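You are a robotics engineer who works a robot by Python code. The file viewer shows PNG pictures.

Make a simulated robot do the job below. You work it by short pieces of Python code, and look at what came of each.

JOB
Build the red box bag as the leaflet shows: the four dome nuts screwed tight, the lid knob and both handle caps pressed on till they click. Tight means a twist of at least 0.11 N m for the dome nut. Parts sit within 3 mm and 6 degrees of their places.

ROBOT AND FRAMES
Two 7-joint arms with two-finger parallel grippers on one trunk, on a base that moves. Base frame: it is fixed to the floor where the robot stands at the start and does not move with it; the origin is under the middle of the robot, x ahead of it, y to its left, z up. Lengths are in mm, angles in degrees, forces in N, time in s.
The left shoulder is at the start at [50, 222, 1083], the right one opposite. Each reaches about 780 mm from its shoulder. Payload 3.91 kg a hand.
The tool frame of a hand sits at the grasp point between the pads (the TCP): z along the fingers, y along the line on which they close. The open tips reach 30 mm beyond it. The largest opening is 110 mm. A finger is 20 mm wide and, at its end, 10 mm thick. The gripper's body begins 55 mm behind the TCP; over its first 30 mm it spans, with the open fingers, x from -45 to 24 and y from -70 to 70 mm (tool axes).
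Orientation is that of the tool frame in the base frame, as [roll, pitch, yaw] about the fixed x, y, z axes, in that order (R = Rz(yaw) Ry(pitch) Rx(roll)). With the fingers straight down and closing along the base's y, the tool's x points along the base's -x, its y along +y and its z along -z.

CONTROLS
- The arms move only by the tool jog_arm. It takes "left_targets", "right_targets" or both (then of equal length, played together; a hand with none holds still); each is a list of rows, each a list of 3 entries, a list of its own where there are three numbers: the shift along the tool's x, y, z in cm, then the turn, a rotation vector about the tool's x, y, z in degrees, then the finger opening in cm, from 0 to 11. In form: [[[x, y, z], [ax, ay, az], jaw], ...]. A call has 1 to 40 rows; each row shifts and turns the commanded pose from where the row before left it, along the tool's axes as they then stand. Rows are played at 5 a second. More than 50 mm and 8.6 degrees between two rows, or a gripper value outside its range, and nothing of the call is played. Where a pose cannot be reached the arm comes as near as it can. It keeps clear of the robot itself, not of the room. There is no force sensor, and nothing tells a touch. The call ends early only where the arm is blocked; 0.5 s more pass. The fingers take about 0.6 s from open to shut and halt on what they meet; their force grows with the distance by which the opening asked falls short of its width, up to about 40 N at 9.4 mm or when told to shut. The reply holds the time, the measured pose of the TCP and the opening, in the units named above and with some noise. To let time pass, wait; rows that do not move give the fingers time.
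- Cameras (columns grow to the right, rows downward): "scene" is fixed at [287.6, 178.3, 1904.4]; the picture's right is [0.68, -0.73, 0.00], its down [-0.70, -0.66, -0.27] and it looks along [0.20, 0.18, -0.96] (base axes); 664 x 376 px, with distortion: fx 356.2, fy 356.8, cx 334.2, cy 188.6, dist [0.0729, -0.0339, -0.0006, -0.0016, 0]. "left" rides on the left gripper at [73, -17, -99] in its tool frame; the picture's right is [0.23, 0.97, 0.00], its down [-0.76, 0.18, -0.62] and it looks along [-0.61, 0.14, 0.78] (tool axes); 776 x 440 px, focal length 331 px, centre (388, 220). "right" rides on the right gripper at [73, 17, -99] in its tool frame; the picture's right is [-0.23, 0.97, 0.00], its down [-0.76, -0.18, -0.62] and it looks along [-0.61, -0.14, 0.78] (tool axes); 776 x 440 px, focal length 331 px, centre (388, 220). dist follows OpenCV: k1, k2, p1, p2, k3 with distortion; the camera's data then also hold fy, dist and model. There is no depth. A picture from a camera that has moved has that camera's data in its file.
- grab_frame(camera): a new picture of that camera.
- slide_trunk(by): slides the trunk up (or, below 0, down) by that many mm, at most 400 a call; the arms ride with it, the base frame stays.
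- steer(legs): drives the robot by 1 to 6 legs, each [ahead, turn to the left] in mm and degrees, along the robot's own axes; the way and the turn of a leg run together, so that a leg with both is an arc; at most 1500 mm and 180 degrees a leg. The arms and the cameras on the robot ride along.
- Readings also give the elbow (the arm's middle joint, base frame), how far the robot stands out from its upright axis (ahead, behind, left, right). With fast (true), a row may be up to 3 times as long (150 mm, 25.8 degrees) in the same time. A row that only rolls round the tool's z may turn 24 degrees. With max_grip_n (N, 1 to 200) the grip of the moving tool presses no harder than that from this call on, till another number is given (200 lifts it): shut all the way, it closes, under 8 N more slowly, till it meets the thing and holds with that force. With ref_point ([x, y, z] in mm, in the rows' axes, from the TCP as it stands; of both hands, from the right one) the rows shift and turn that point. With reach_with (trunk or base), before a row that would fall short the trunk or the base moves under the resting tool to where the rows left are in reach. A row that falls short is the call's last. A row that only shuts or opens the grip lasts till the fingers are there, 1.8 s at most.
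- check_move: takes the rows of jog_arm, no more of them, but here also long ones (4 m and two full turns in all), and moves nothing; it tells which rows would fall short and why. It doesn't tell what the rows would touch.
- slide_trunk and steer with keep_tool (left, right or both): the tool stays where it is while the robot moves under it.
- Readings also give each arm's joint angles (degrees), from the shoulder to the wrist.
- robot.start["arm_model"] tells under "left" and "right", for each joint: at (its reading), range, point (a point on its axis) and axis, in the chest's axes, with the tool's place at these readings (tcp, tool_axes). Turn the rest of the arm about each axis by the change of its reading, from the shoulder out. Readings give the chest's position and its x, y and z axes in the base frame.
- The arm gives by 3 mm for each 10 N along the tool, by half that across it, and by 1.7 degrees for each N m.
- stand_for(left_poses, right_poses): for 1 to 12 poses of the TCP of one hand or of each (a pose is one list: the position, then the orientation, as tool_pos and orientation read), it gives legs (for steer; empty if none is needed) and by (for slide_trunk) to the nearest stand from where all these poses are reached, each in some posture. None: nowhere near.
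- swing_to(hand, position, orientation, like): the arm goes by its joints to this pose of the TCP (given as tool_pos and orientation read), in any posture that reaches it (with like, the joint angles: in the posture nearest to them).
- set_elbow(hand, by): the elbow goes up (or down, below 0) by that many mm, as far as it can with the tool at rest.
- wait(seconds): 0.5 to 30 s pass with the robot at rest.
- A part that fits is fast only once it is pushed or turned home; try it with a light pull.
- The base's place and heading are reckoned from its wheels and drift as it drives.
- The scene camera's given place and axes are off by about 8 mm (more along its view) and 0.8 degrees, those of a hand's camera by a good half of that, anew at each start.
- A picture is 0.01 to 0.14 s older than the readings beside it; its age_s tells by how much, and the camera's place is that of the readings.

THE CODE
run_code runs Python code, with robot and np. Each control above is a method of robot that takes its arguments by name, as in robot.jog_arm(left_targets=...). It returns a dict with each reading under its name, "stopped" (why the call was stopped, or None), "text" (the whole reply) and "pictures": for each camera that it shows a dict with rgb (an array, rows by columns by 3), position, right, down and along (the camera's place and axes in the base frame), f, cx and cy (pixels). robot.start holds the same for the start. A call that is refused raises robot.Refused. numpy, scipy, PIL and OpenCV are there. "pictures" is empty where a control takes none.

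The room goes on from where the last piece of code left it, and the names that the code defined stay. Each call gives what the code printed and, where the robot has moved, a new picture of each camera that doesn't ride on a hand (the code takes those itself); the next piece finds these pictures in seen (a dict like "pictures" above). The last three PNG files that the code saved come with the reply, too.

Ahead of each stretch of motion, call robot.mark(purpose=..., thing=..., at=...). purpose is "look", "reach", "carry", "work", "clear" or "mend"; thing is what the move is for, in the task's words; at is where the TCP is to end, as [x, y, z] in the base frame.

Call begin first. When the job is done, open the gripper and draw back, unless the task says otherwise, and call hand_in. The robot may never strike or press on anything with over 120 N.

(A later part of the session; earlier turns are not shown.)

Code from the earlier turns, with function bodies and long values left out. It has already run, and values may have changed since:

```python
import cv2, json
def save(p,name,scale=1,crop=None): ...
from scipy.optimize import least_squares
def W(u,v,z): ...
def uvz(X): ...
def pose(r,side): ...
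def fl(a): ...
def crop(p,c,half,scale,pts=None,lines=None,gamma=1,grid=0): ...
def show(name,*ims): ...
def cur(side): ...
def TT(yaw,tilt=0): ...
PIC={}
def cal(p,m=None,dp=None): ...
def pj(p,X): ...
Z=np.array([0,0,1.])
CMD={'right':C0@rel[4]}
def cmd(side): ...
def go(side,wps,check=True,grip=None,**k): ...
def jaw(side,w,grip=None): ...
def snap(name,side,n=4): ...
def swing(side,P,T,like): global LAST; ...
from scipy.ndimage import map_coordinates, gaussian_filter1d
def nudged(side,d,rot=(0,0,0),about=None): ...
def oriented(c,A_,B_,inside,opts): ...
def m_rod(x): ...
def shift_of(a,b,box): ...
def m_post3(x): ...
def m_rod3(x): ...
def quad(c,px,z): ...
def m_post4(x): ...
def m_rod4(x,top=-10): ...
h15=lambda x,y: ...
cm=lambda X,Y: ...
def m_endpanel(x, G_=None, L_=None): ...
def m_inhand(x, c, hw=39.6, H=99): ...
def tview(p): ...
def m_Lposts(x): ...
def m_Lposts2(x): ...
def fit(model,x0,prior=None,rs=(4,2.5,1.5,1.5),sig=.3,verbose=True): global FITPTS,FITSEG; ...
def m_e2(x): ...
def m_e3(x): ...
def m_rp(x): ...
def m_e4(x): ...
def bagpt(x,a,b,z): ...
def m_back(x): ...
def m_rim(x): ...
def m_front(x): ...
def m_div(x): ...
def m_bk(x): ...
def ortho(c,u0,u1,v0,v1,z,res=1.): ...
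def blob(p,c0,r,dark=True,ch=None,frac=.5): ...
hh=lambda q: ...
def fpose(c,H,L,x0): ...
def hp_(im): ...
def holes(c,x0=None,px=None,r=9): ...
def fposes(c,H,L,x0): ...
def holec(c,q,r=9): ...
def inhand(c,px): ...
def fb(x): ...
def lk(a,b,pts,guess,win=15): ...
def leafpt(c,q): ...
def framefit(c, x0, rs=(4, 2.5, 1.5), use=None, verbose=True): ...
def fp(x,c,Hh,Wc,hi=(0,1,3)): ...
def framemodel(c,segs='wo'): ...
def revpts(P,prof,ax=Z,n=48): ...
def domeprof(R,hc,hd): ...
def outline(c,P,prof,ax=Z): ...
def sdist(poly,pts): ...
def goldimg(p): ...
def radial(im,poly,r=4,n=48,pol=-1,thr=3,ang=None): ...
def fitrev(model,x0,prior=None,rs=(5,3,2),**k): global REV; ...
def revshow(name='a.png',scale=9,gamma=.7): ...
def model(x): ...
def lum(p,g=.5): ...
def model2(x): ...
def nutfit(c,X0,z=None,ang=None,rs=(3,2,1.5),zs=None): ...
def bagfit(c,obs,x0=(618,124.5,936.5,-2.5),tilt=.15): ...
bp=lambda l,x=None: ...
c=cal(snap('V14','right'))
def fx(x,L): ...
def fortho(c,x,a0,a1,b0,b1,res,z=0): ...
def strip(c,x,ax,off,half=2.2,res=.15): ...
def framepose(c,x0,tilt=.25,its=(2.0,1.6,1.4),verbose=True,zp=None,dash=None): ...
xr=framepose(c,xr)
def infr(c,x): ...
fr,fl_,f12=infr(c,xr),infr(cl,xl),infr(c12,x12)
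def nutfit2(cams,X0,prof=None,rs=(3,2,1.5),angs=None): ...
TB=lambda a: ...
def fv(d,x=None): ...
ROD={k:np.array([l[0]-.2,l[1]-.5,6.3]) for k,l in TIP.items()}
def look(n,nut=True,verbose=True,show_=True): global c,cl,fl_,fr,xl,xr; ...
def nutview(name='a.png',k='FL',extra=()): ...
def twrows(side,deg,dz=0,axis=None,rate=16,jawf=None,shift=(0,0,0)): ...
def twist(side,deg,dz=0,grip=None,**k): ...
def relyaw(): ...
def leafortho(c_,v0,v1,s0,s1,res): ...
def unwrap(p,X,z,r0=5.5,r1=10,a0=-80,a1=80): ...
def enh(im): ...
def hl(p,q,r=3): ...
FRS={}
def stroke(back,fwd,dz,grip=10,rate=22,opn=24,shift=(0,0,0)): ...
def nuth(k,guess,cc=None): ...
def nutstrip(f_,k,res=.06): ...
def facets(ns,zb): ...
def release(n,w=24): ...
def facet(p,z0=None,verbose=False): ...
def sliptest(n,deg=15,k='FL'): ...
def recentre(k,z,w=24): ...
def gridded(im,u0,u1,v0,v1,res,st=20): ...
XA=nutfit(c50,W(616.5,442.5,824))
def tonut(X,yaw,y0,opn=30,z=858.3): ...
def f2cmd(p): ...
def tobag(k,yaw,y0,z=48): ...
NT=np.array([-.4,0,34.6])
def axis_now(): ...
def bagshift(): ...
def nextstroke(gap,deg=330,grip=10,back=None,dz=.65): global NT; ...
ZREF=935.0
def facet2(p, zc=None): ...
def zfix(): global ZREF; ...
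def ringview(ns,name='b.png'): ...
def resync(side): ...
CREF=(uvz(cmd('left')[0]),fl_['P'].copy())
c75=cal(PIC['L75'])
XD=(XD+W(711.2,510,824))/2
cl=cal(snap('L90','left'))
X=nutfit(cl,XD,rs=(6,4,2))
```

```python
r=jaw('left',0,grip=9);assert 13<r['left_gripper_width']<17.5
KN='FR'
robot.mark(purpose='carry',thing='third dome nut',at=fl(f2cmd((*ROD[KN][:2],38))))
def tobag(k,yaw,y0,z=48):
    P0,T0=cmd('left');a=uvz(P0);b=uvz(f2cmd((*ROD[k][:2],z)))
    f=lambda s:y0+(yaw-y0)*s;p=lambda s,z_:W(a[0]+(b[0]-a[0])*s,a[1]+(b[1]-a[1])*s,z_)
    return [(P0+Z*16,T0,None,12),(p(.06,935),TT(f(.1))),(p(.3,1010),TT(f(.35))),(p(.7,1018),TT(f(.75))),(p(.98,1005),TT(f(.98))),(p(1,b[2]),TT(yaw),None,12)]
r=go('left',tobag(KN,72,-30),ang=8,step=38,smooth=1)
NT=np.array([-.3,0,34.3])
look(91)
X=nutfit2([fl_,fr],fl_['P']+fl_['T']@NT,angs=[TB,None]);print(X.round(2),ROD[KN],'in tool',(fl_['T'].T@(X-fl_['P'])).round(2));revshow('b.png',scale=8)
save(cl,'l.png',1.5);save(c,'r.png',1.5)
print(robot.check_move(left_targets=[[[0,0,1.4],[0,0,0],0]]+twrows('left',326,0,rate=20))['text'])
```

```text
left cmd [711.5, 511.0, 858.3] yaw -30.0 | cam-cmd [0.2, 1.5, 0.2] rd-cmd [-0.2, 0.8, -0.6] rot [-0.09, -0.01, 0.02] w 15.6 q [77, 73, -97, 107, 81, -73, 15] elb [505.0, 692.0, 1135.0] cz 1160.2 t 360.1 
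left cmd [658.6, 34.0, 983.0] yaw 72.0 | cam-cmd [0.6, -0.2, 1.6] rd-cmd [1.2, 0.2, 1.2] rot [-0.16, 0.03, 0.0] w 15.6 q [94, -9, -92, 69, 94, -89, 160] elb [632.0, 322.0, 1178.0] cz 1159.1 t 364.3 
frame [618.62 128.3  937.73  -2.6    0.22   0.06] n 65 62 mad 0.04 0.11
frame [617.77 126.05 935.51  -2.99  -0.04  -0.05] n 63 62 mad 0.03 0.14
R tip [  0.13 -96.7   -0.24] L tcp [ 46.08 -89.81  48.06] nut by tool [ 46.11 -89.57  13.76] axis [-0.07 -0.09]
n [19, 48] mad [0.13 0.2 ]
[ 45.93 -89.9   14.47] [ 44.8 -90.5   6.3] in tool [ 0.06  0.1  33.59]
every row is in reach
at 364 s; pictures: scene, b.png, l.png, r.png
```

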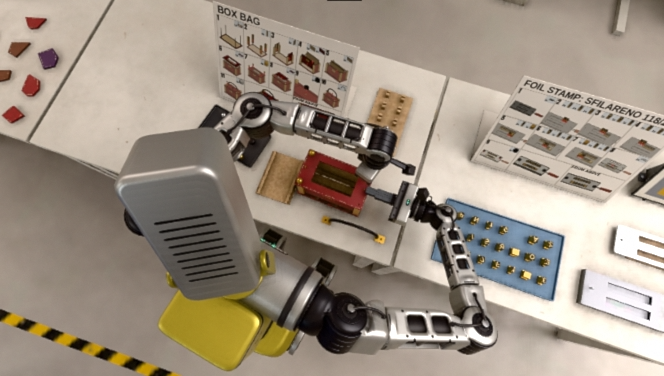

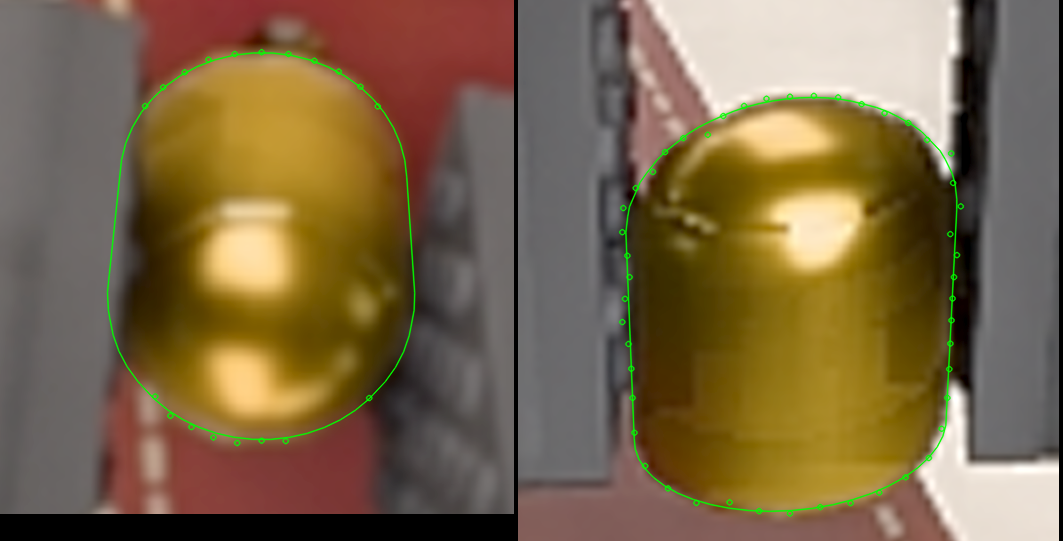

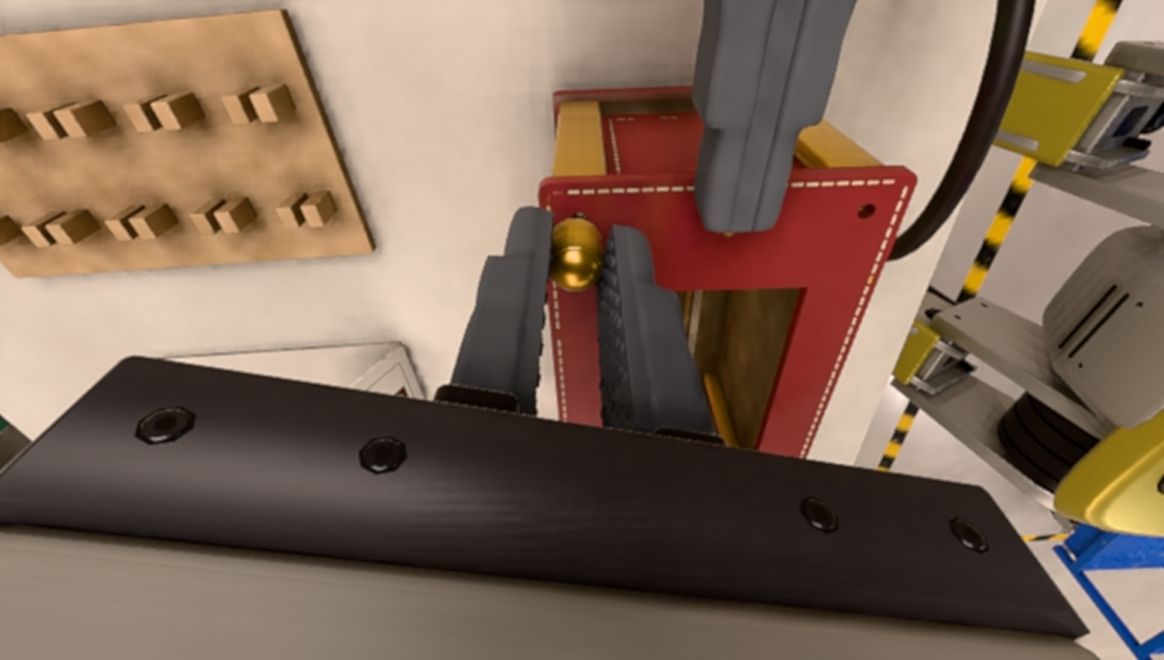

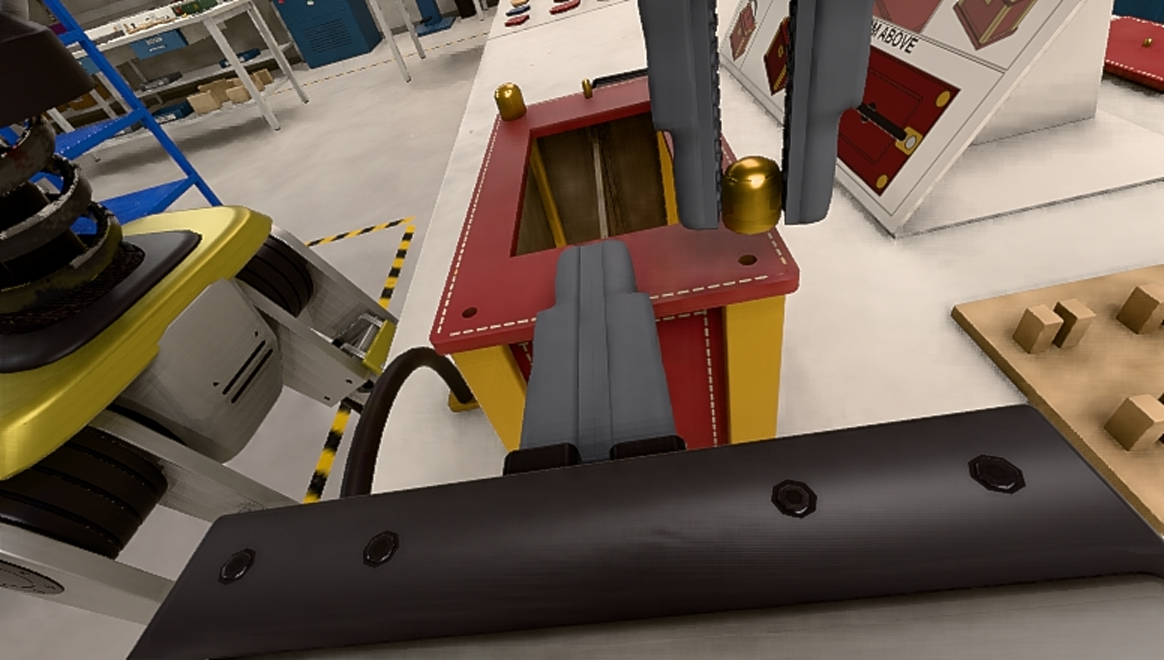

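```python
NT=np.array([.05,.05,33.6]);ROD['FR']=np.array([44.85,-90.35,6.3])
r=go('left',[nudged('left',fv((-1.05,-.45,-5)))+(None,4),nudged('left',fv((-1.05,-.45,-12.7)))+(None,2)])
look(92);FRS[92]=fr
g=(fl_['P']+fl_['T']@NT);assert np.linalg.norm(g[:2]-ROD[KN][:2])<1 and 2<g[2]<4.9,g
robot.mark(purpose='work',thing='third dome nut',at=fl(cmd('left')[0]-Z*3))
AX=axis_now();FR0=fr;ZREF=CMD['left'][2,3]+2.2-fl_['P'][2]
r=twist('left',326,.6,rate=20)
look(93,verbose=False);FRS[93]=fr;print('gap',nuth(KN,2.5),bagshift().round(2))
show('a.png',*[nutstrip(FRS[n],KN) for n in (92,93)])
```

```text
left cmd [657.5, 33.6, 970.3] yaw 72.0 | cam-cmd [-0.7, 1.2, 4.6] rd-cmd [1.4, 0.1, 3.7] rot [-0.26, -0.05, -0.05] w 15.7 q [93, -9, -93, 70, 94, -87, 160] elb [630.0, 323.0, 1177.0] cz 1159.6 t 365.8 
frame [619.02 128.19 937.83  -2.51   0.27   0.1 ] n 68 62 mad 0.04 0.1
frame [617.82 126.71 934.4   -2.89  -0.01  -0.02] n 56 56 mad 0.02 0.16
R tip [ -0.43 -96.6   -0.26] L tcp [ 44.58 -90.72  37.9 ] nut by tool [ 44.54 -90.87   4.3 ] axis [ 0.03 -0.2 ]
left cmd [657.5, 33.6, 969.7] yaw 106.0 | cam-cmd [-0.4, 0.5, 2.1] rd-cmd [1.1, -0.4, 2.5] rot [-0.03, 0.04, -0.12] w 15.6 q [91, -9, -90, 69, 91, -90, -166] elb [630.0, 325.0, 1163.0] cz 1161.1 t 369.8 
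R tip [ -0.19 -96.54  -0.23] L tcp [ 44.56 -90.65  36.34] nut by tool [ 44.5  -90.72   2.74] axis [-0.05 -0.01]
gap 3.4124113711097515 [-0.24 -0.08 -0.  ]
at 370 s; pictures: scene, a.png
```

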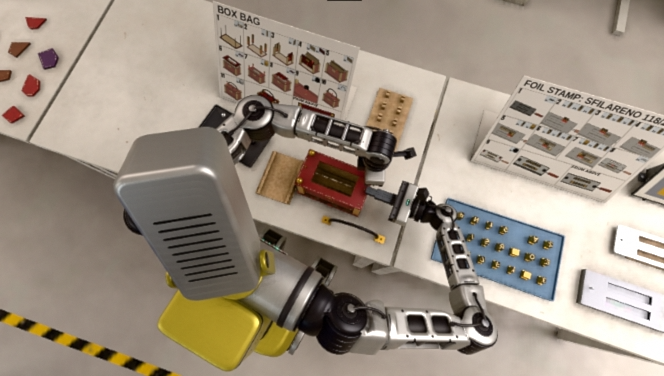

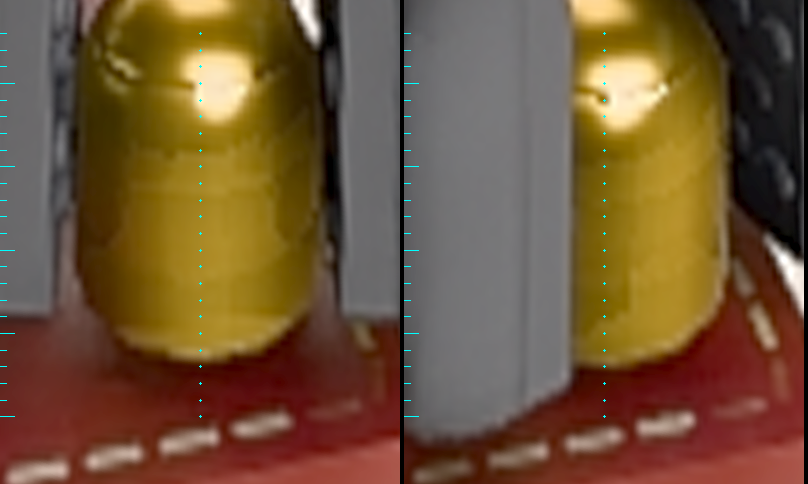

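```python
def run_down(k,n,gaps,grip=10):
    global ZREF
    for g in gaps:
        r=nextstroke(g,328,grip=grip,dz=.65 if g>.3 else .1)
        look(n,verbose=False);FRS[n]=fr;ZREF+=.7*(CMD['left'][2,3]-fl_['P'][2]-ZREF)
        print('gap',nuth(k,max(g-.6,0)+(.4 if k[1]=='R' else 0)).round(2),bagshift().round(2),'bag yaw',xr[3].round(2));n+=1
        assert abs(xr[3]+2.5)<2 and fl_['P'][2]>31.5 and 14<r['left_gripper_width']<16.5
    return n
ZREF=CMD['left'][2,3]+1.2-fl_['P'][2]
n=run_down(KN,94,(3,2.35,1.7,1.05,.4))
show('a.png',*[nutstrip(FRS[n],KN) for n in (95,96,97,98)])
```

```text
left cmd [657.3, 33.5, 971.2] yaw 106.0 | cam-cmd [-0.2, 0.7, 0.3] rd-cmd [1.3, -0.2, 0.7] rot [0.05, 0.05, -0.18] w 15.0 q [90, -9, -90, 69, 90, -90, -166] elb [629.0, 320.0, 1162.0] cz 1158.8 t 378.8 
R tip [  0.15 -96.7   -0.28] L tcp [ 44.59 -90.52  36.07] nut by tool [ 44.54 -90.49   1.77] axis [-0.09  0.04]
gap 2.71 [-0.58  0.06  0.  ] bag yaw -2.57
left cmd [657.0, 33.6, 970.9] yaw 106.0 | cam-cmd [1.4, 0.1, 3.2] rd-cmd [1.1, -0.0, 1.6] rot [0.24, -0.12, 0.01] w 15.1 q [90, -9, -90, 69, 90, -90, -166] elb [632.0, 322.0, 1164.0] cz 1163.7 t 387.2 
R tip [  0.23 -95.99  -0.23] L tcp [ 44.41 -90.1   37.4 ] nut by tool [ 44.44 -89.96   3.1 ] axis [0.04 0.23]
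gap 2.03 [-0.64 -0.76 -0.  ] bag yaw -2.71
left cmd [656.9, 33.0, 969.3] yaw 106.0 | cam-cmd [1.8, 0.0, 2.6] rd-cmd [0.1, -0.0, 3.0] rot [-0.16, -0.04, 0.03] w 15.2 q [90, -9, -89, 70, 89, -90, -166] elb [632.0, 320.0, 1162.0] cz 1162.3 t 396.1 
R tip [  0.17 -96.26  -0.27] L tcp [ 44.69 -90.71  35.77] nut by tool [ 44.7  -90.8    1.47] axis [ 0.02 -0.16]
gap 1.44 [-0.58 -0.48  0.  ] bag yaw -2.7
left cmd [657.0, 33.2, 968.4] yaw 106.0 | cam-cmd [0.6, 0.3, 2.9] rd-cmd [2.4, 0.5, 1.9] rot [0.07, 0.1, -0.33] w 15.1 q [90, -9, -90, 69, 90, -90, -166] elb [632.0, 320.0, 1162.0] cz 1160.0 t 404.6 
R tip [  0.18 -96.3   -0.25] L tcp [ 44.63 -90.54  35.24] nut by tool [ 44.56 -90.52   0.94] axis [-0.11  0.03]
gap 0.77 [-0.59 -0.46 -0.  ] bag yaw -2.72
left cmd [657.0, 33.2, 967.3] yaw 106.0 | cam-cmd [2.1, 0.6, 3.7] rd-cmd [1.9, -0.1, 2.4] rot [0.05, -0.12, 0.18] w 15.1 q [90, -9, -90, 69, 90, -90, -166] elb [628.0, 323.0, 1159.0] cz 1160.4 t 413.6 
R tip [  0.08 -96.45  -0.28] L tcp [ 44.57 -90.57  34.58] nut by tool [ 44.61 -90.56   0.28] axis [0.07 0.02]
gap 0.22 [-0.5  -0.24  0.  ] bag yaw -2.63
at 414 s; pictures: scene, a.png
```

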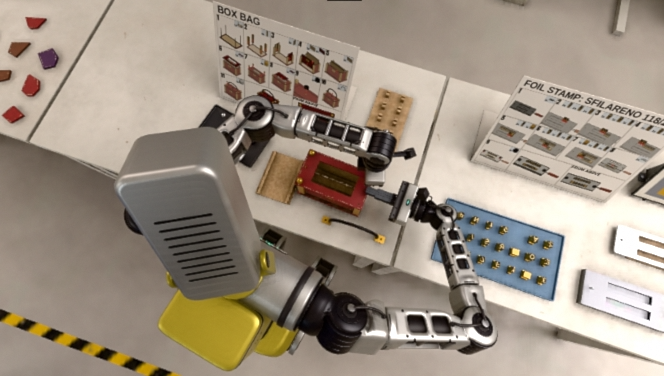

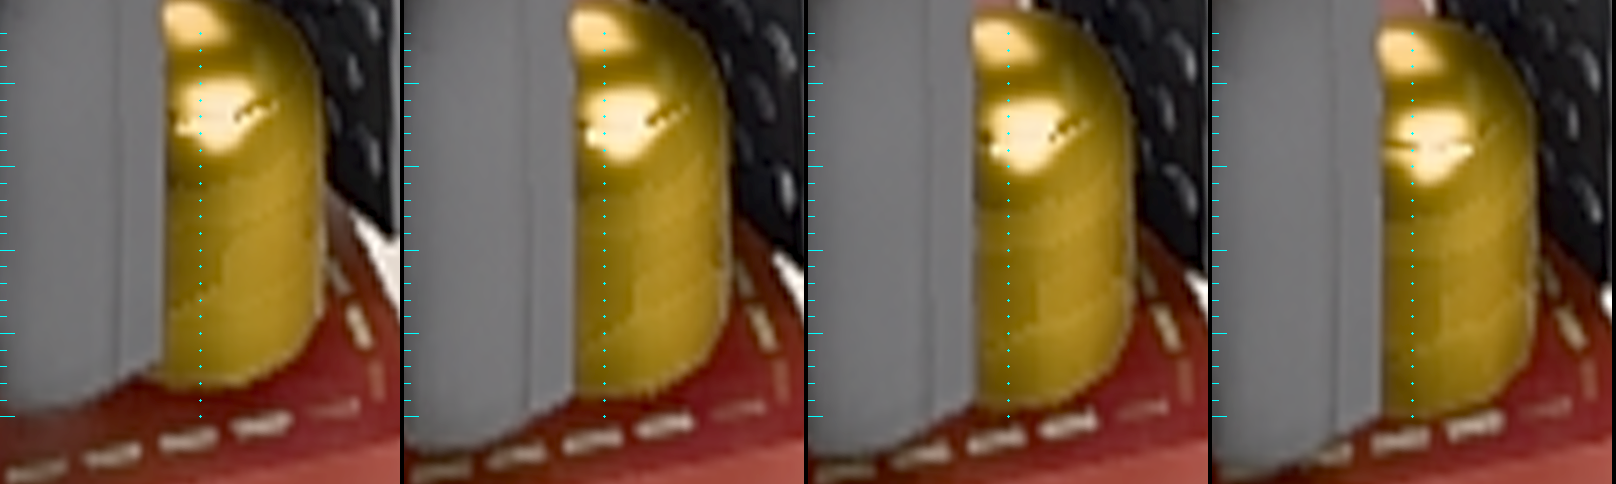

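```python
n=run_down(KN,99,(0,),grip=12)
r=nextstroke(0,310,grip=12,back=328,dz=0)
sliptest(100,k=KN);print(facet2(PIC['L100']),facet2(PIC['L101']),bagshift().round(2))
ringview((100,101));show('a.png',*[nutstrip(FRS[n],KN) for n in (98,99,100,101)])
```

```text
left cmd [657.1, 33.4, 967.1] yaw 106.0 | cam-cmd [1.2, 0.6, 5.5] rd-cmd [1.0, 1.0, 4.2] rot [0.1, -0.09, 0.27] w 15.0 q [90, -9, -90, 69, 90, -90, -166] elb [632.0, 322.0, 1164.0] cz 1163.4 t 422.7 
R tip [ -0.22 -96.09  -0.23] L tcp [ 44.35 -89.88  35.99] nut by tool [ 44.38 -89.84   1.69] axis [0.04 0.07]
gap 0.1 [-0.19 -0.67 -0.  ] bag yaw -2.71
left cmd [657.3, 33.0, 966.0] yaw 124.0 | cam-cmd [-0.3, 0.5, 4.6] rd-cmd [0.6, 1.6, 3.2] rot [-0.16, 0.07, 0.1] w 14.9 q [90, -9, -90, 69, 90, -90, -148] elb [632.0, 321.0, 1161.0] cz 1161.2 t 431.0 
R tip [ -0.05 -95.85  -0.41] L tcp [ 44.4  -90.26  34.21] nut by tool [ 44.36 -90.35  -0.09] axis [-0.06 -0.15]
left cmd [657.3, 33.0, 966.0] yaw 109.0 | cam-cmd [0.4, 0.1, 4.0] rd-cmd [0.5, 2.1, 3.2] rot [-0.04, 0.01, 0.23] w 15.4 q [90, -9, -90, 70, 90, -90, -162] elb [629.0, 319.0, 1161.0] cz 1161.2 t 431.9 
R tip [  0.14 -96.    -0.22] L tcp [ 44.22 -89.75  34.24] nut by tool [ 44.21 -89.79  -0.06] axis [-0.01 -0.06]
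facet (np.float64(23.8), np.float64(0.09), np.float64(0.049), np.float64(8.43)) (np.float64(18.0), np.float64(0.1), np.float64(0.07), np.float64(8.93)) slip -5.8 gap -0.0 0.12 relyaw 0.52 0.54 bag yaw -2.86 -2.86
(21.7, 0.04, 0.039) (11.0, 0.25, 0.104) [-0.53 -0.87 -0.  ]
at 432 s; pictures: scene, b.png, a.png
```

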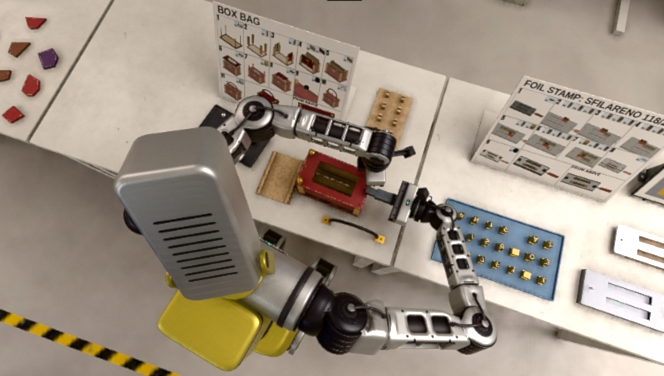

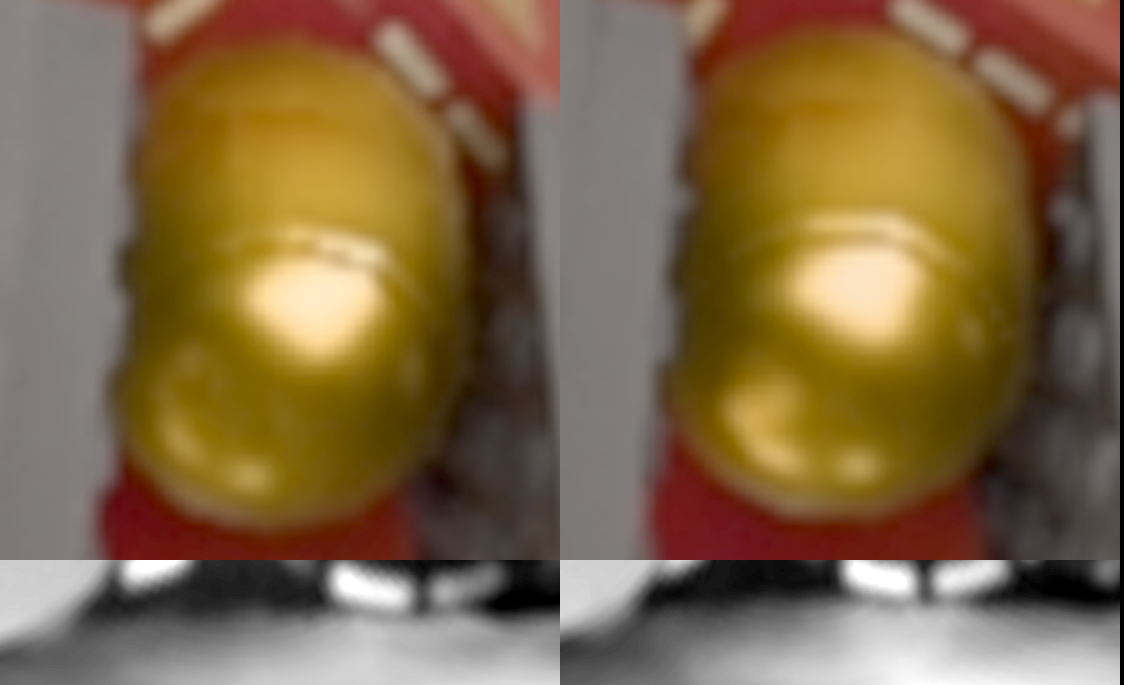

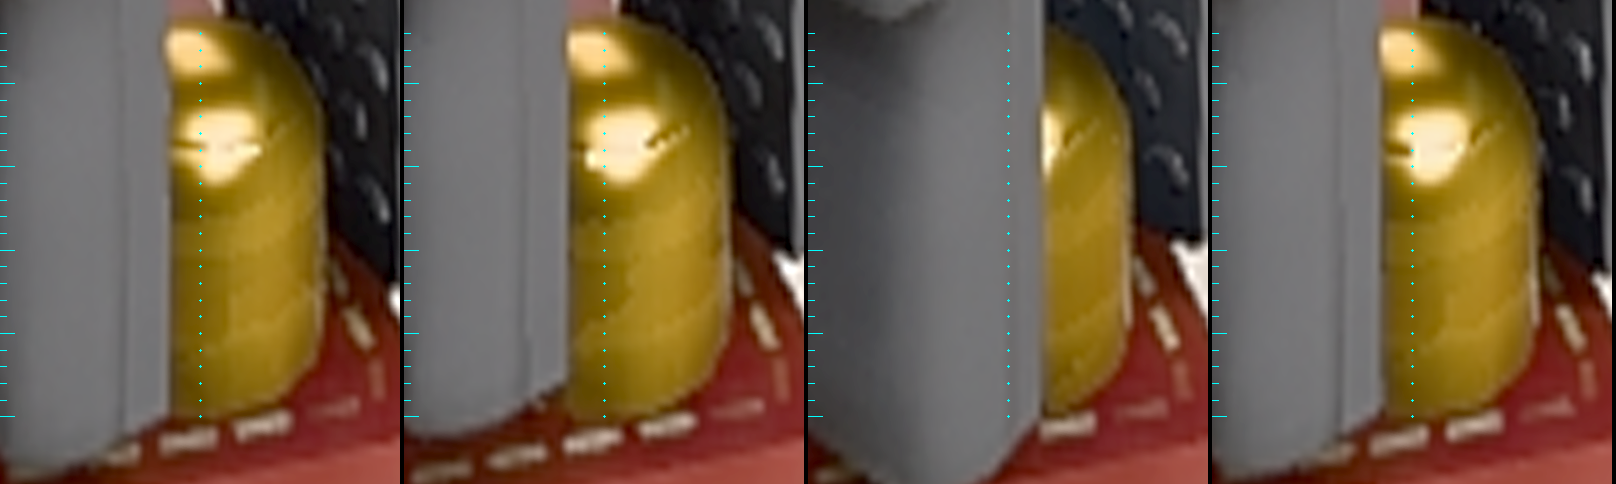

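```python
robot.mark(purpose='clear',thing='third dome nut',at=fl(cmd('left')[0]+Z*30))
release(102);resync('left');CREF=(uvz(cmd('left')[0]),fl_['P'].copy());print(CREF)
def tonut2(X,yaw,y0,opn,z):
    P0,T0=cmd('left');a=uvz(P0);b=uvz(X)
    f=lambda s:y0+(yaw-y0)*s;p=lambda s,z_:W(a[0]+(b[0]-a[0])*s,a[1]+(b[1]-a[1])*s,z_)
    return [(P0+Z*22,T0,26,14),(p(.1,1012),TT(f(.12)),opn),(p(.4,1018),TT(f(.4)),opn),(p(.7,1005),TT(f(.68)),opn),(p(.97,920),TT(f(.96)),opn),(p(1,z),TT(yaw),opn,20)]
XA2=XA+W(1.5,-.3,0)
robot.mark(purpose='reach',thing='fourth dome nut',at=fl(XA2+Z*34.3))
r=go('left',tonut2(XA2,-11,-251,28,872),ang=8.3,step=35,smooth=1)
cl=cal(snap('L103','left'))
X=nutfit(cl,XA,rs=(6,4,2));print(uvz(X).round(2),((X-cl['P'])@cl['T']).round(2));revshow()
box=(585,650,405,480)
show('b.png',gridded((255*(ortho(cl,*box,829,.1)/255.)**.6).astype(np.uint8),*box,.1,5))
save(cl,'l.png',1.5)
```

```text
left cmd [657.3, 33.0, 966.0] yaw 109.0 | cam-cmd [0.2, 0.2, 4.1] rd-cmd [0.4, 2.1, 3.2] rot [-0.04, 0.01, 0.21] w 24.6 q [90, -9, -90, 70, 90, -90, -162] elb [629.0, 319.0, 1161.0] cz 1161.2 t 432.5 
R tip [  0.13 -96.03  -0.23] L tcp [ 44.18 -89.82  34.31] nut by tool [ 44.17 -89.84   0.01] axis [-0.02 -0.04]
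spring [-0.04 -0.06  0.07] [ 0.02  0.01 -0.04] frame vs right hand [-0.01  0.02  0.02]
resync [0.31 1.11 3.65]
(array([657.54,  33.97, 969.06]), array([ 44.18, -89.82,  34.31]))
left cmd [618.2, 442.1, 872.0] yaw -11.0 | cam-cmd [-1.3, -0.3, 1.2] rd-cmd [0.3, 1.3, 0.2] rot [-0.13, -0.1, 0.23] w 28.6 q [83, 74, -105, 131, 74, -75, 59] elb [505.0, 695.0, 1142.0] cz 1159.6 t 439.7 
n [48] mad [0.03]
[617.35 442.25 824.  ] [ 0.69 -0.15 48.31]
at 440 s; pictures: scene, a.png, b.png, l.png
```

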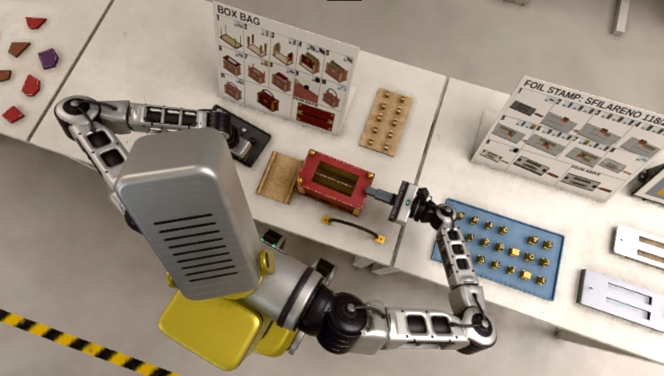

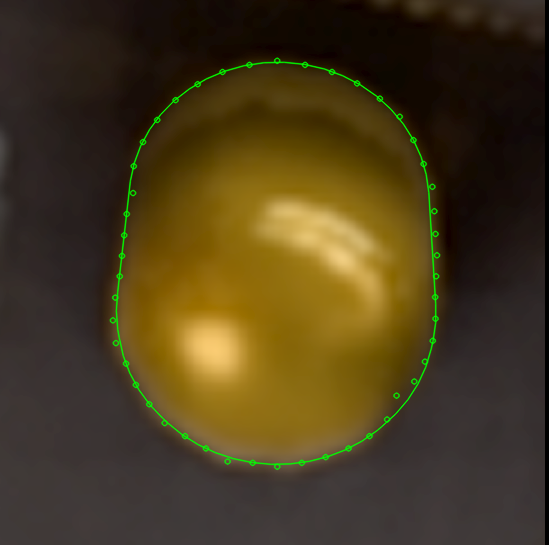

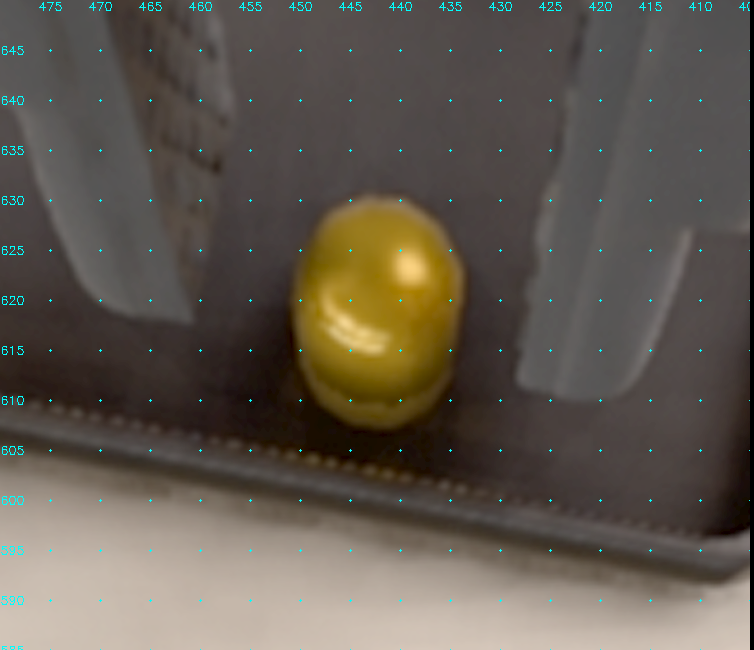

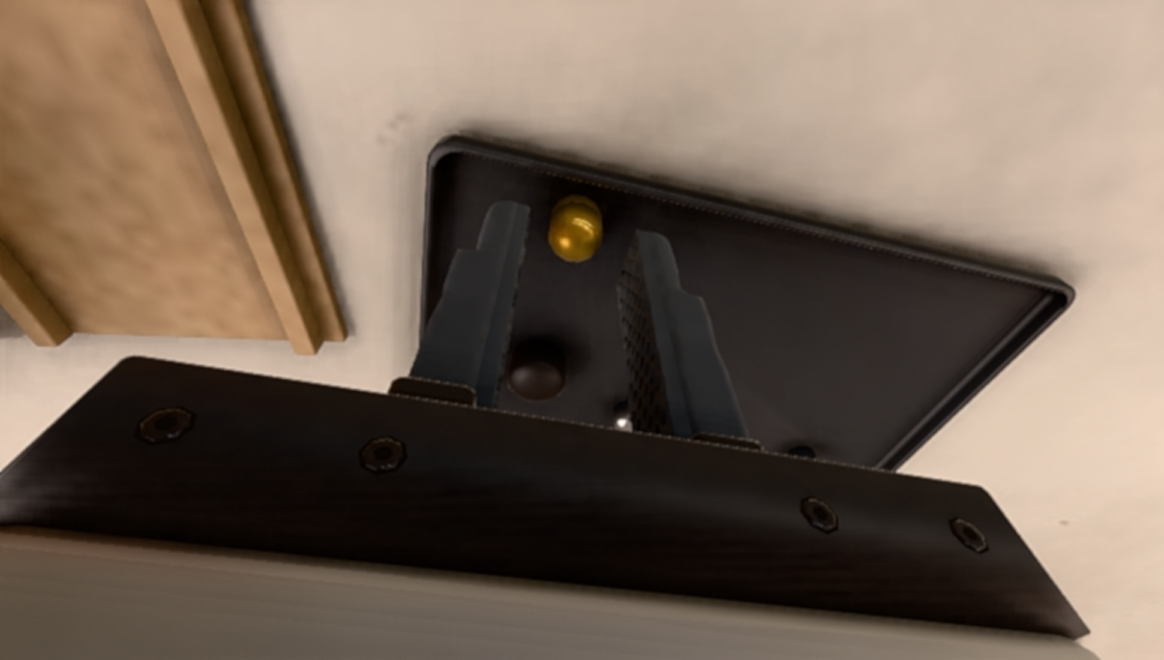

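```python
r=go('left',[nudged('left',(-.3,0,-14.2))+(None,7)])
r=jaw('left',0,grip=9);assert 13<r['left_gripper_width']<17.5
KN='NR';ROD['NR']=np.array([-45.3,-90.35,6.3])
robot.mark(purpose='carry',thing='fourth dome nut',at=fl(f2cmd((*ROD[KN][:2],38))))
r=go('left',tobag(KN,54,-11),ang=8,step=38,smooth=1)
NT=np.array([.3,0,34])
look(104)
X=nutfit2([fl_,fr],fl_['P']+fl_['T']@NT,angs=[TB,None]);print(X.round(2),ROD[KN],'in tool',(fl_['T'].T@(X-fl_['P'])).round(2));revshow('b.png',scale=8)
save(cl,'l.png',1.5);save(c,'r.png',1.5)
print(robot.check_move(left_targets=[[[0,0,1.4],[0,0,0],0]]+twrows('left',326,0,rate=20))['text'])
```

```text
left cmd [617.9, 442.1, 857.8] yaw -11.0 | cam-cmd [-0.5, -2.1, 0.9] rd-cmd [0.5, -0.2, 0.3] rot [-0.13, -0.12, 0.11] w 28.6 q [81, 73, -106, 130, 72, -73, 59] elb [506.0, 693.0, 1139.0] cz 1159.6 t 440.8 
left cmd [617.9, 442.1, 857.8] yaw -11.0 | cam-cmd [-0.9, -0.5, 0.6] rd-cmd [0.5, 0.5, -0.3] rot [-0.12, -0.15, 0.08] w 15.3 q [81, 73, -106, 130, 72, -73, 59] elb [509.0, 694.0, 1137.0] cz 1159.6 t 442.2 
left cmd [568.1, 37.9, 982.8] yaw 54.0 | cam-cmd [-0.3, -0.7, 1.0] rd-cmd [0.7, -1.3, 0.9] rot [-0.32, 0.08, -0.12] w 15.3 q [98, -10, -95, 87, 99, -84, 159] elb [627.0, 318.0, 1198.0] cz 1157.4 t 446.0 
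frame [619.18 127.68 937.82  -2.87   0.26   0.08] n 71 65 mad 0.04 0.14
frame [622.24 126.6  931.65  -5.24  -0.     0.01] n 9 9 mad 0.27 1.13
R tip [ -0.02 -96.11  -0.26] L tcp [-45.63 -93.72  51.57] nut by tool [-45.8  -94.14  17.57] axis [-0.03 -0.26]
n [20, 26] mad [0.34 0.3 ]
[-46.13 -94.52  17.44] [-45.3  -90.35   6.3 ] in tool [ 0.79  0.09 34.14]
every row is in reach
at 446 s; pictures: scene, b.png, l.png, r.png
```

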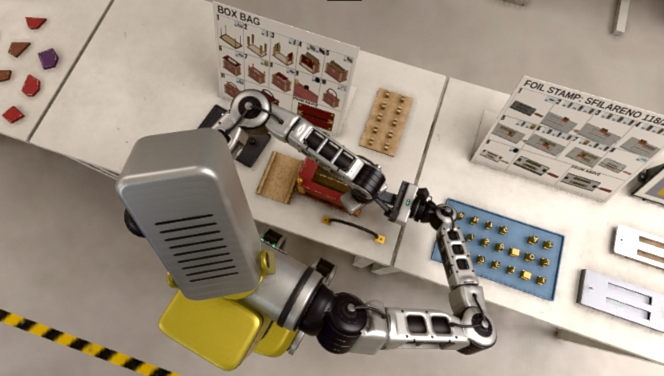

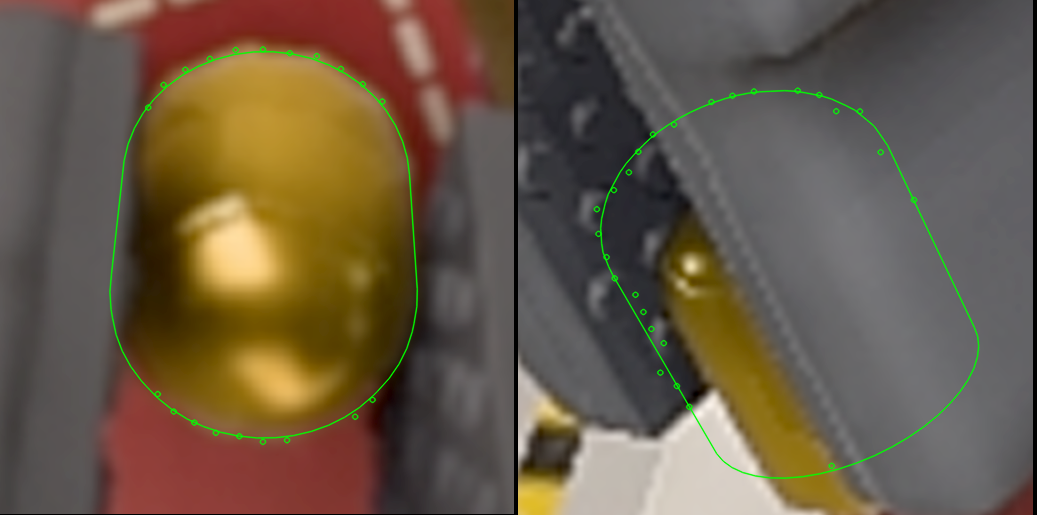

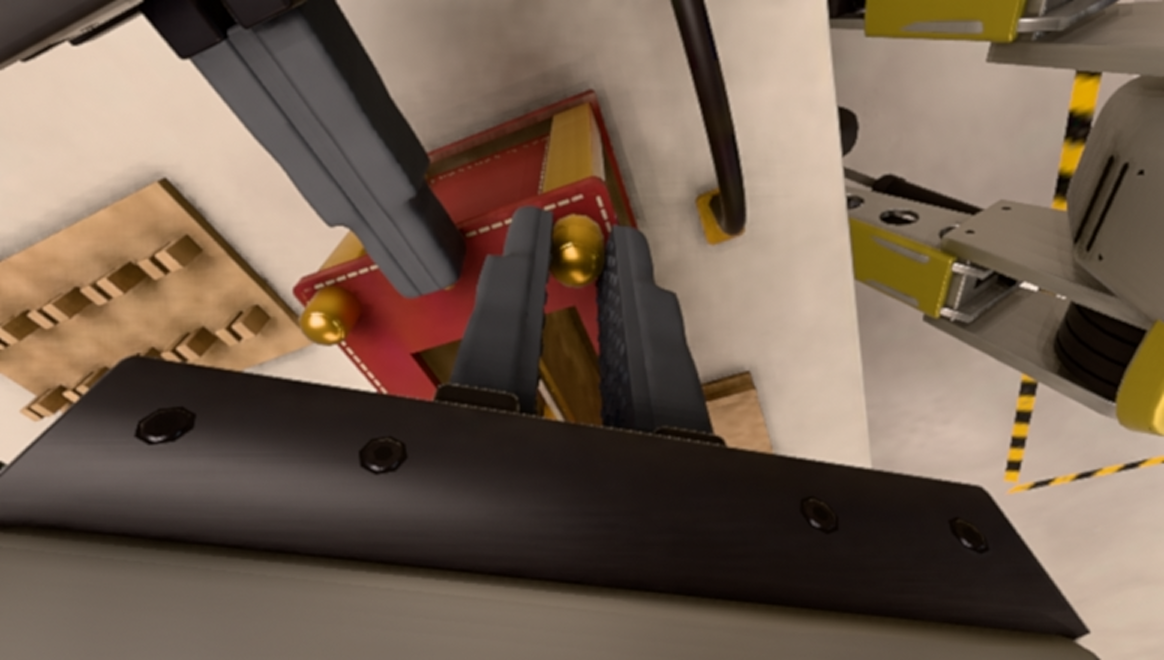

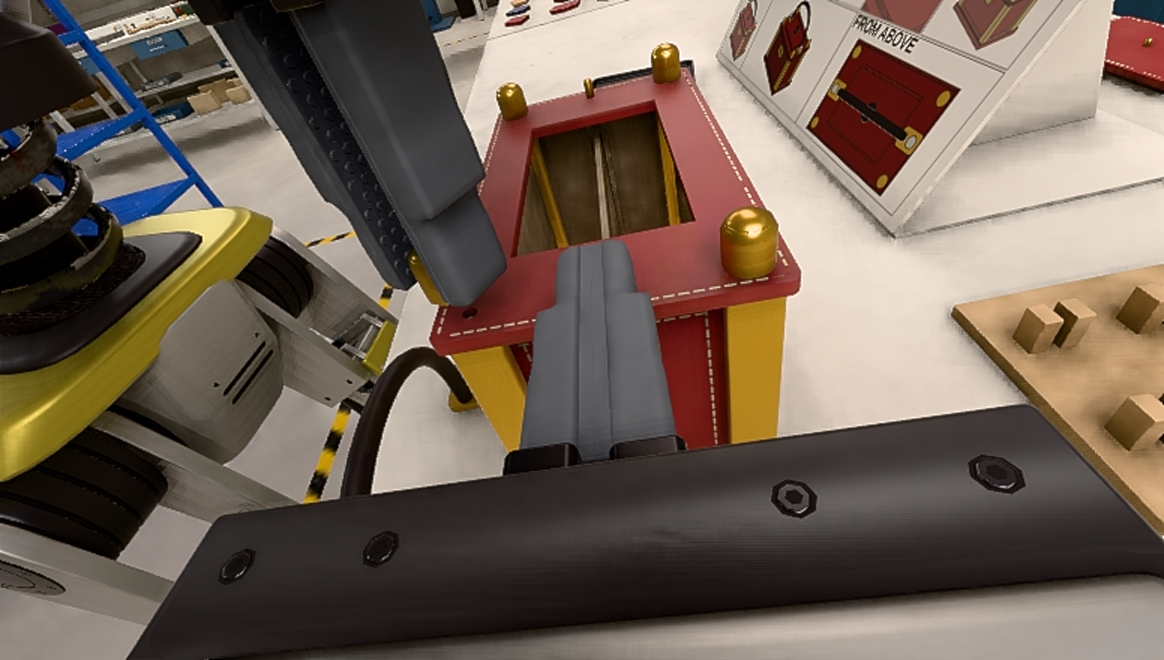

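```python
import io,contextlib
def framepose_ms(c_,x0s):
    best=None
    for x0 in x0s:
        b=io.StringIO()
        try:
            with contextlib.redirect_stdout(b): x=framepose(c_,x0)
        except Exception as e: continue
        t=b.getvalue().split();i=t.index('n');n=int(t[i+1]);m1=float(t[i+4]);m2=float(t[i+5]) if t[i+5]!='None' else 1
        sc_=n/(1+(m1/.06)**2+(m2/.25)**2)
        if best is None or sc_>best[0]: best=(sc_,x,b.getvalue())
    print(best[2].strip());return best[1]
def starts(x): return [np.r_[x[:3]+d,x[3],0,0] for d in [(0,0,0),(-1.2,-1.2,0),(-1.2,-1.2,-2),(-1.2,-2.5,-1),(0,-2.5,-3),(-2.5,-1,-1),(-1.2,0.5,1)]]
xl=framepose_ms(cl,starts(xr));fl_=infr(cl,xl);print(fl_['P'].round(2))
X=nutfit2([fl_,fr],fl_['P']+fl_['T']@NT,angs=[TB,lambda a:95<a<215]);print(X.round(2),ROD[KN],'in tool',(fl_['T'].T@(X-fl_['P'])).round(2));revshow('b.png',scale=8)
```

```text
frame [618.43 126.45 936.36  -3.2   -0.01   0.02] n 23 23 mad 0.04 0.32
[-45.14 -91.69  46.84]
n [19, 14] mad [0.29 0.03]
[-45.61 -92.3   12.3 ] [-45.3  -90.35   6.3 ] in tool [ 0.63  0.13 34.54]
at 446 s; pictures: b.png
```

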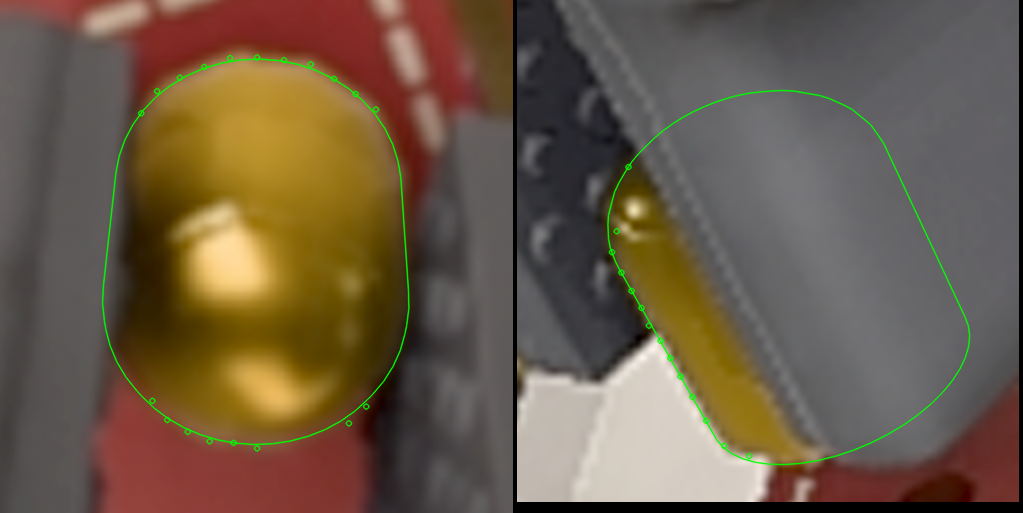

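```python
NT=np.array([.6,.1,34.5])
def look(n,nut=True,verbose=True):
    global c,cl,xr,xl,fr,fl_
    cl=cal(snap('L%d'%n,'left'));c=cal(snap('V%d'%n,'right'))
    with contextlib.redirect_stdout(io.StringIO()) as b:
        xr=framepose_ms(c,[xr]);xl=framepose_ms(cl,[xl]+starts(xr)[1:5])
    if verbose: print(b.getvalue().strip())
    fr,fl_=infr(c,xr),infr(cl,xl)
    print('R tip',(fr['P']+fr['T']@np.array([-10,0,30])).round(2),'L tcp',fl_['P'].round(2),'nut by tool',(fl_['P']+fl_['T']@NT).round(2),'axis',np.degrees(fl_['T'][:2,2]).round(2))
r=go('left',[nudged('left',fv((.3,1.9,-4.3)))+(None,3)])
look(105)
g=fl_['P']+fl_['T']@NT;e=ROD[KN]-g;print(e.round(2));assert np.linalg.norm(e[:2])<1.3
r=go('left',[nudged('left',fv((e[0]*.7,e[1]*.7,1.8-g[2])))+(None,2)])
look(106);FRS[106]=fr
show('a.png',nutstrip(fr,KN),crop(fl_,(384,168),40,6,gamma=.7))
```

```text
left cmd [568.5, 39.8, 978.5] yaw 54.0 | cam-cmd [-0.9, 1.0, 1.5] rd-cmd [-0.0, -0.2, 1.0] rot [-0.32, 0.12, -0.1] w 15.3 q [98, -9, -95, 88, 98, -84, 160] elb [628.0, 322.0, 1196.0] cz 1157.5 t 446.8 
frame [619.06 127.67 937.85  -2.87   0.28   0.08] n 66 57 mad 0.04 0.11
frame [618.02 126.01 935.76  -3.15  -0.01   0.02] n 23 23 mad 0.03 0.32
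R tip [  0.12 -96.09  -0.26] L tcp [-44.89 -88.64  43.27] nut by tool [-45.34 -89.24   8.78] axis [-0.06 -0.25]
[ 0.04 -1.11 -2.48]
left cmd [568.5, 39.0, 971.5] yaw 54.0 | cam-cmd [0.7, -0.5, 3.9] rd-cmd [1.2, 0.3, 3.6] rot [-0.42, 0.04, -0.11] w 15.1 q [98, -9, -96, 87, 98, -83, 159] elb [626.0, 321.0, 1194.0] cz 1157.6 t 447.8 
frame [619.08 127.22 937.98  -2.84   0.32   0.05] n 65 57 mad 0.04 0.15
frame [617.95 125.5  934.65  -3.15  -0.     0.02] n 20 20 mad 0.03 0.25
R tip [  0.01 -95.64  -0.32] L tcp [-44.14 -89.06  38.68] nut by tool [-44.54 -89.71   4.18] axis [ 0.   -0.33]
at 448 s; pictures: scene, a.png
```

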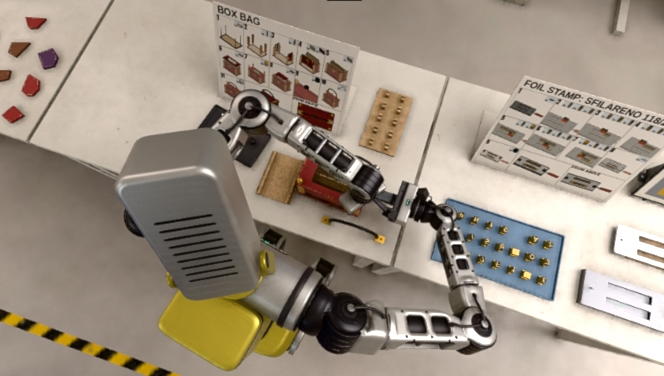

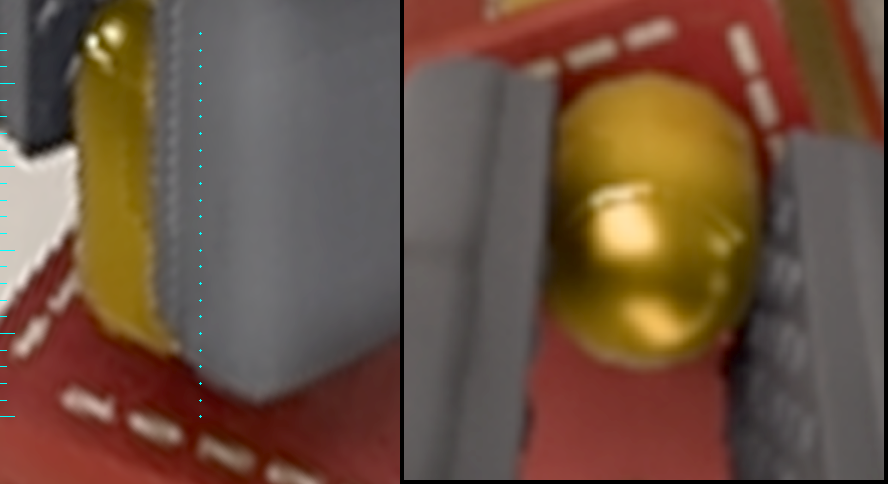

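```python
NT=np.array([1.2,.1,34.5])
robot.mark(purpose='work',thing='fourth dome nut',at=fl(cmd('left')[0]-Z*3))
AX=axis_now();FR0=fr
r=twist('left',326,.6,rate=20)
look(107,verbose=False);FRS[107]=fr;print('gap',nuth(KN,3),bagshift().round(2))
ZREF=CMD['left'][2,3]+1.2-fl_['P'][2]
n=run_down(KN,108,(3,))
show('a.png',*[nutstrip(FRS[n],KN) for n in (106,107,108)])
```

```text
left cmd [567.9, 39.3, 970.9] yaw 88.0 | cam-cmd [1.4, -0.9, 3.0] rd-cmd [0.6, -0.1, 2.2] rot [0.11, 0.03, -0.17] w 15.2 q [92, -9, -91, 87, 92, -89, -166] elb [629.0, 321.0, 1170.0] cz 1157.2 t 452.1 
R tip [  0.23 -95.69  -0.24] L tcp [-45.14 -89.28  37.3 ] nut by tool [-45.26 -90.46   2.8 ] axis [-0.08  0.04]
gap 3.1284293636010823 [-0.21  0.08 -0.  ]
left cmd [567.6, 38.2, 971.4] yaw 88.0 | cam-cmd [-0.5, 0.2, 2.1] rd-cmd [1.7, -0.9, 2.1] rot [-0.09, -0.37, -0.19] w 15.1 q [91, -9, -91, 87, 90, -89, -166] elb [628.0, 318.0, 1165.0] cz 1163.6 t 460.5 
R tip [  0.48 -95.65  -0.35] L tcp [-45.32 -90.9   36.7 ] nut by tool [-45.16 -90.93   2.4 ] axis [ 0.28 -0.06]
gap 2.48 [-0.46  0.08  0.  ] bag yaw -2.9
at 460 s; pictures: scene, a.png
```

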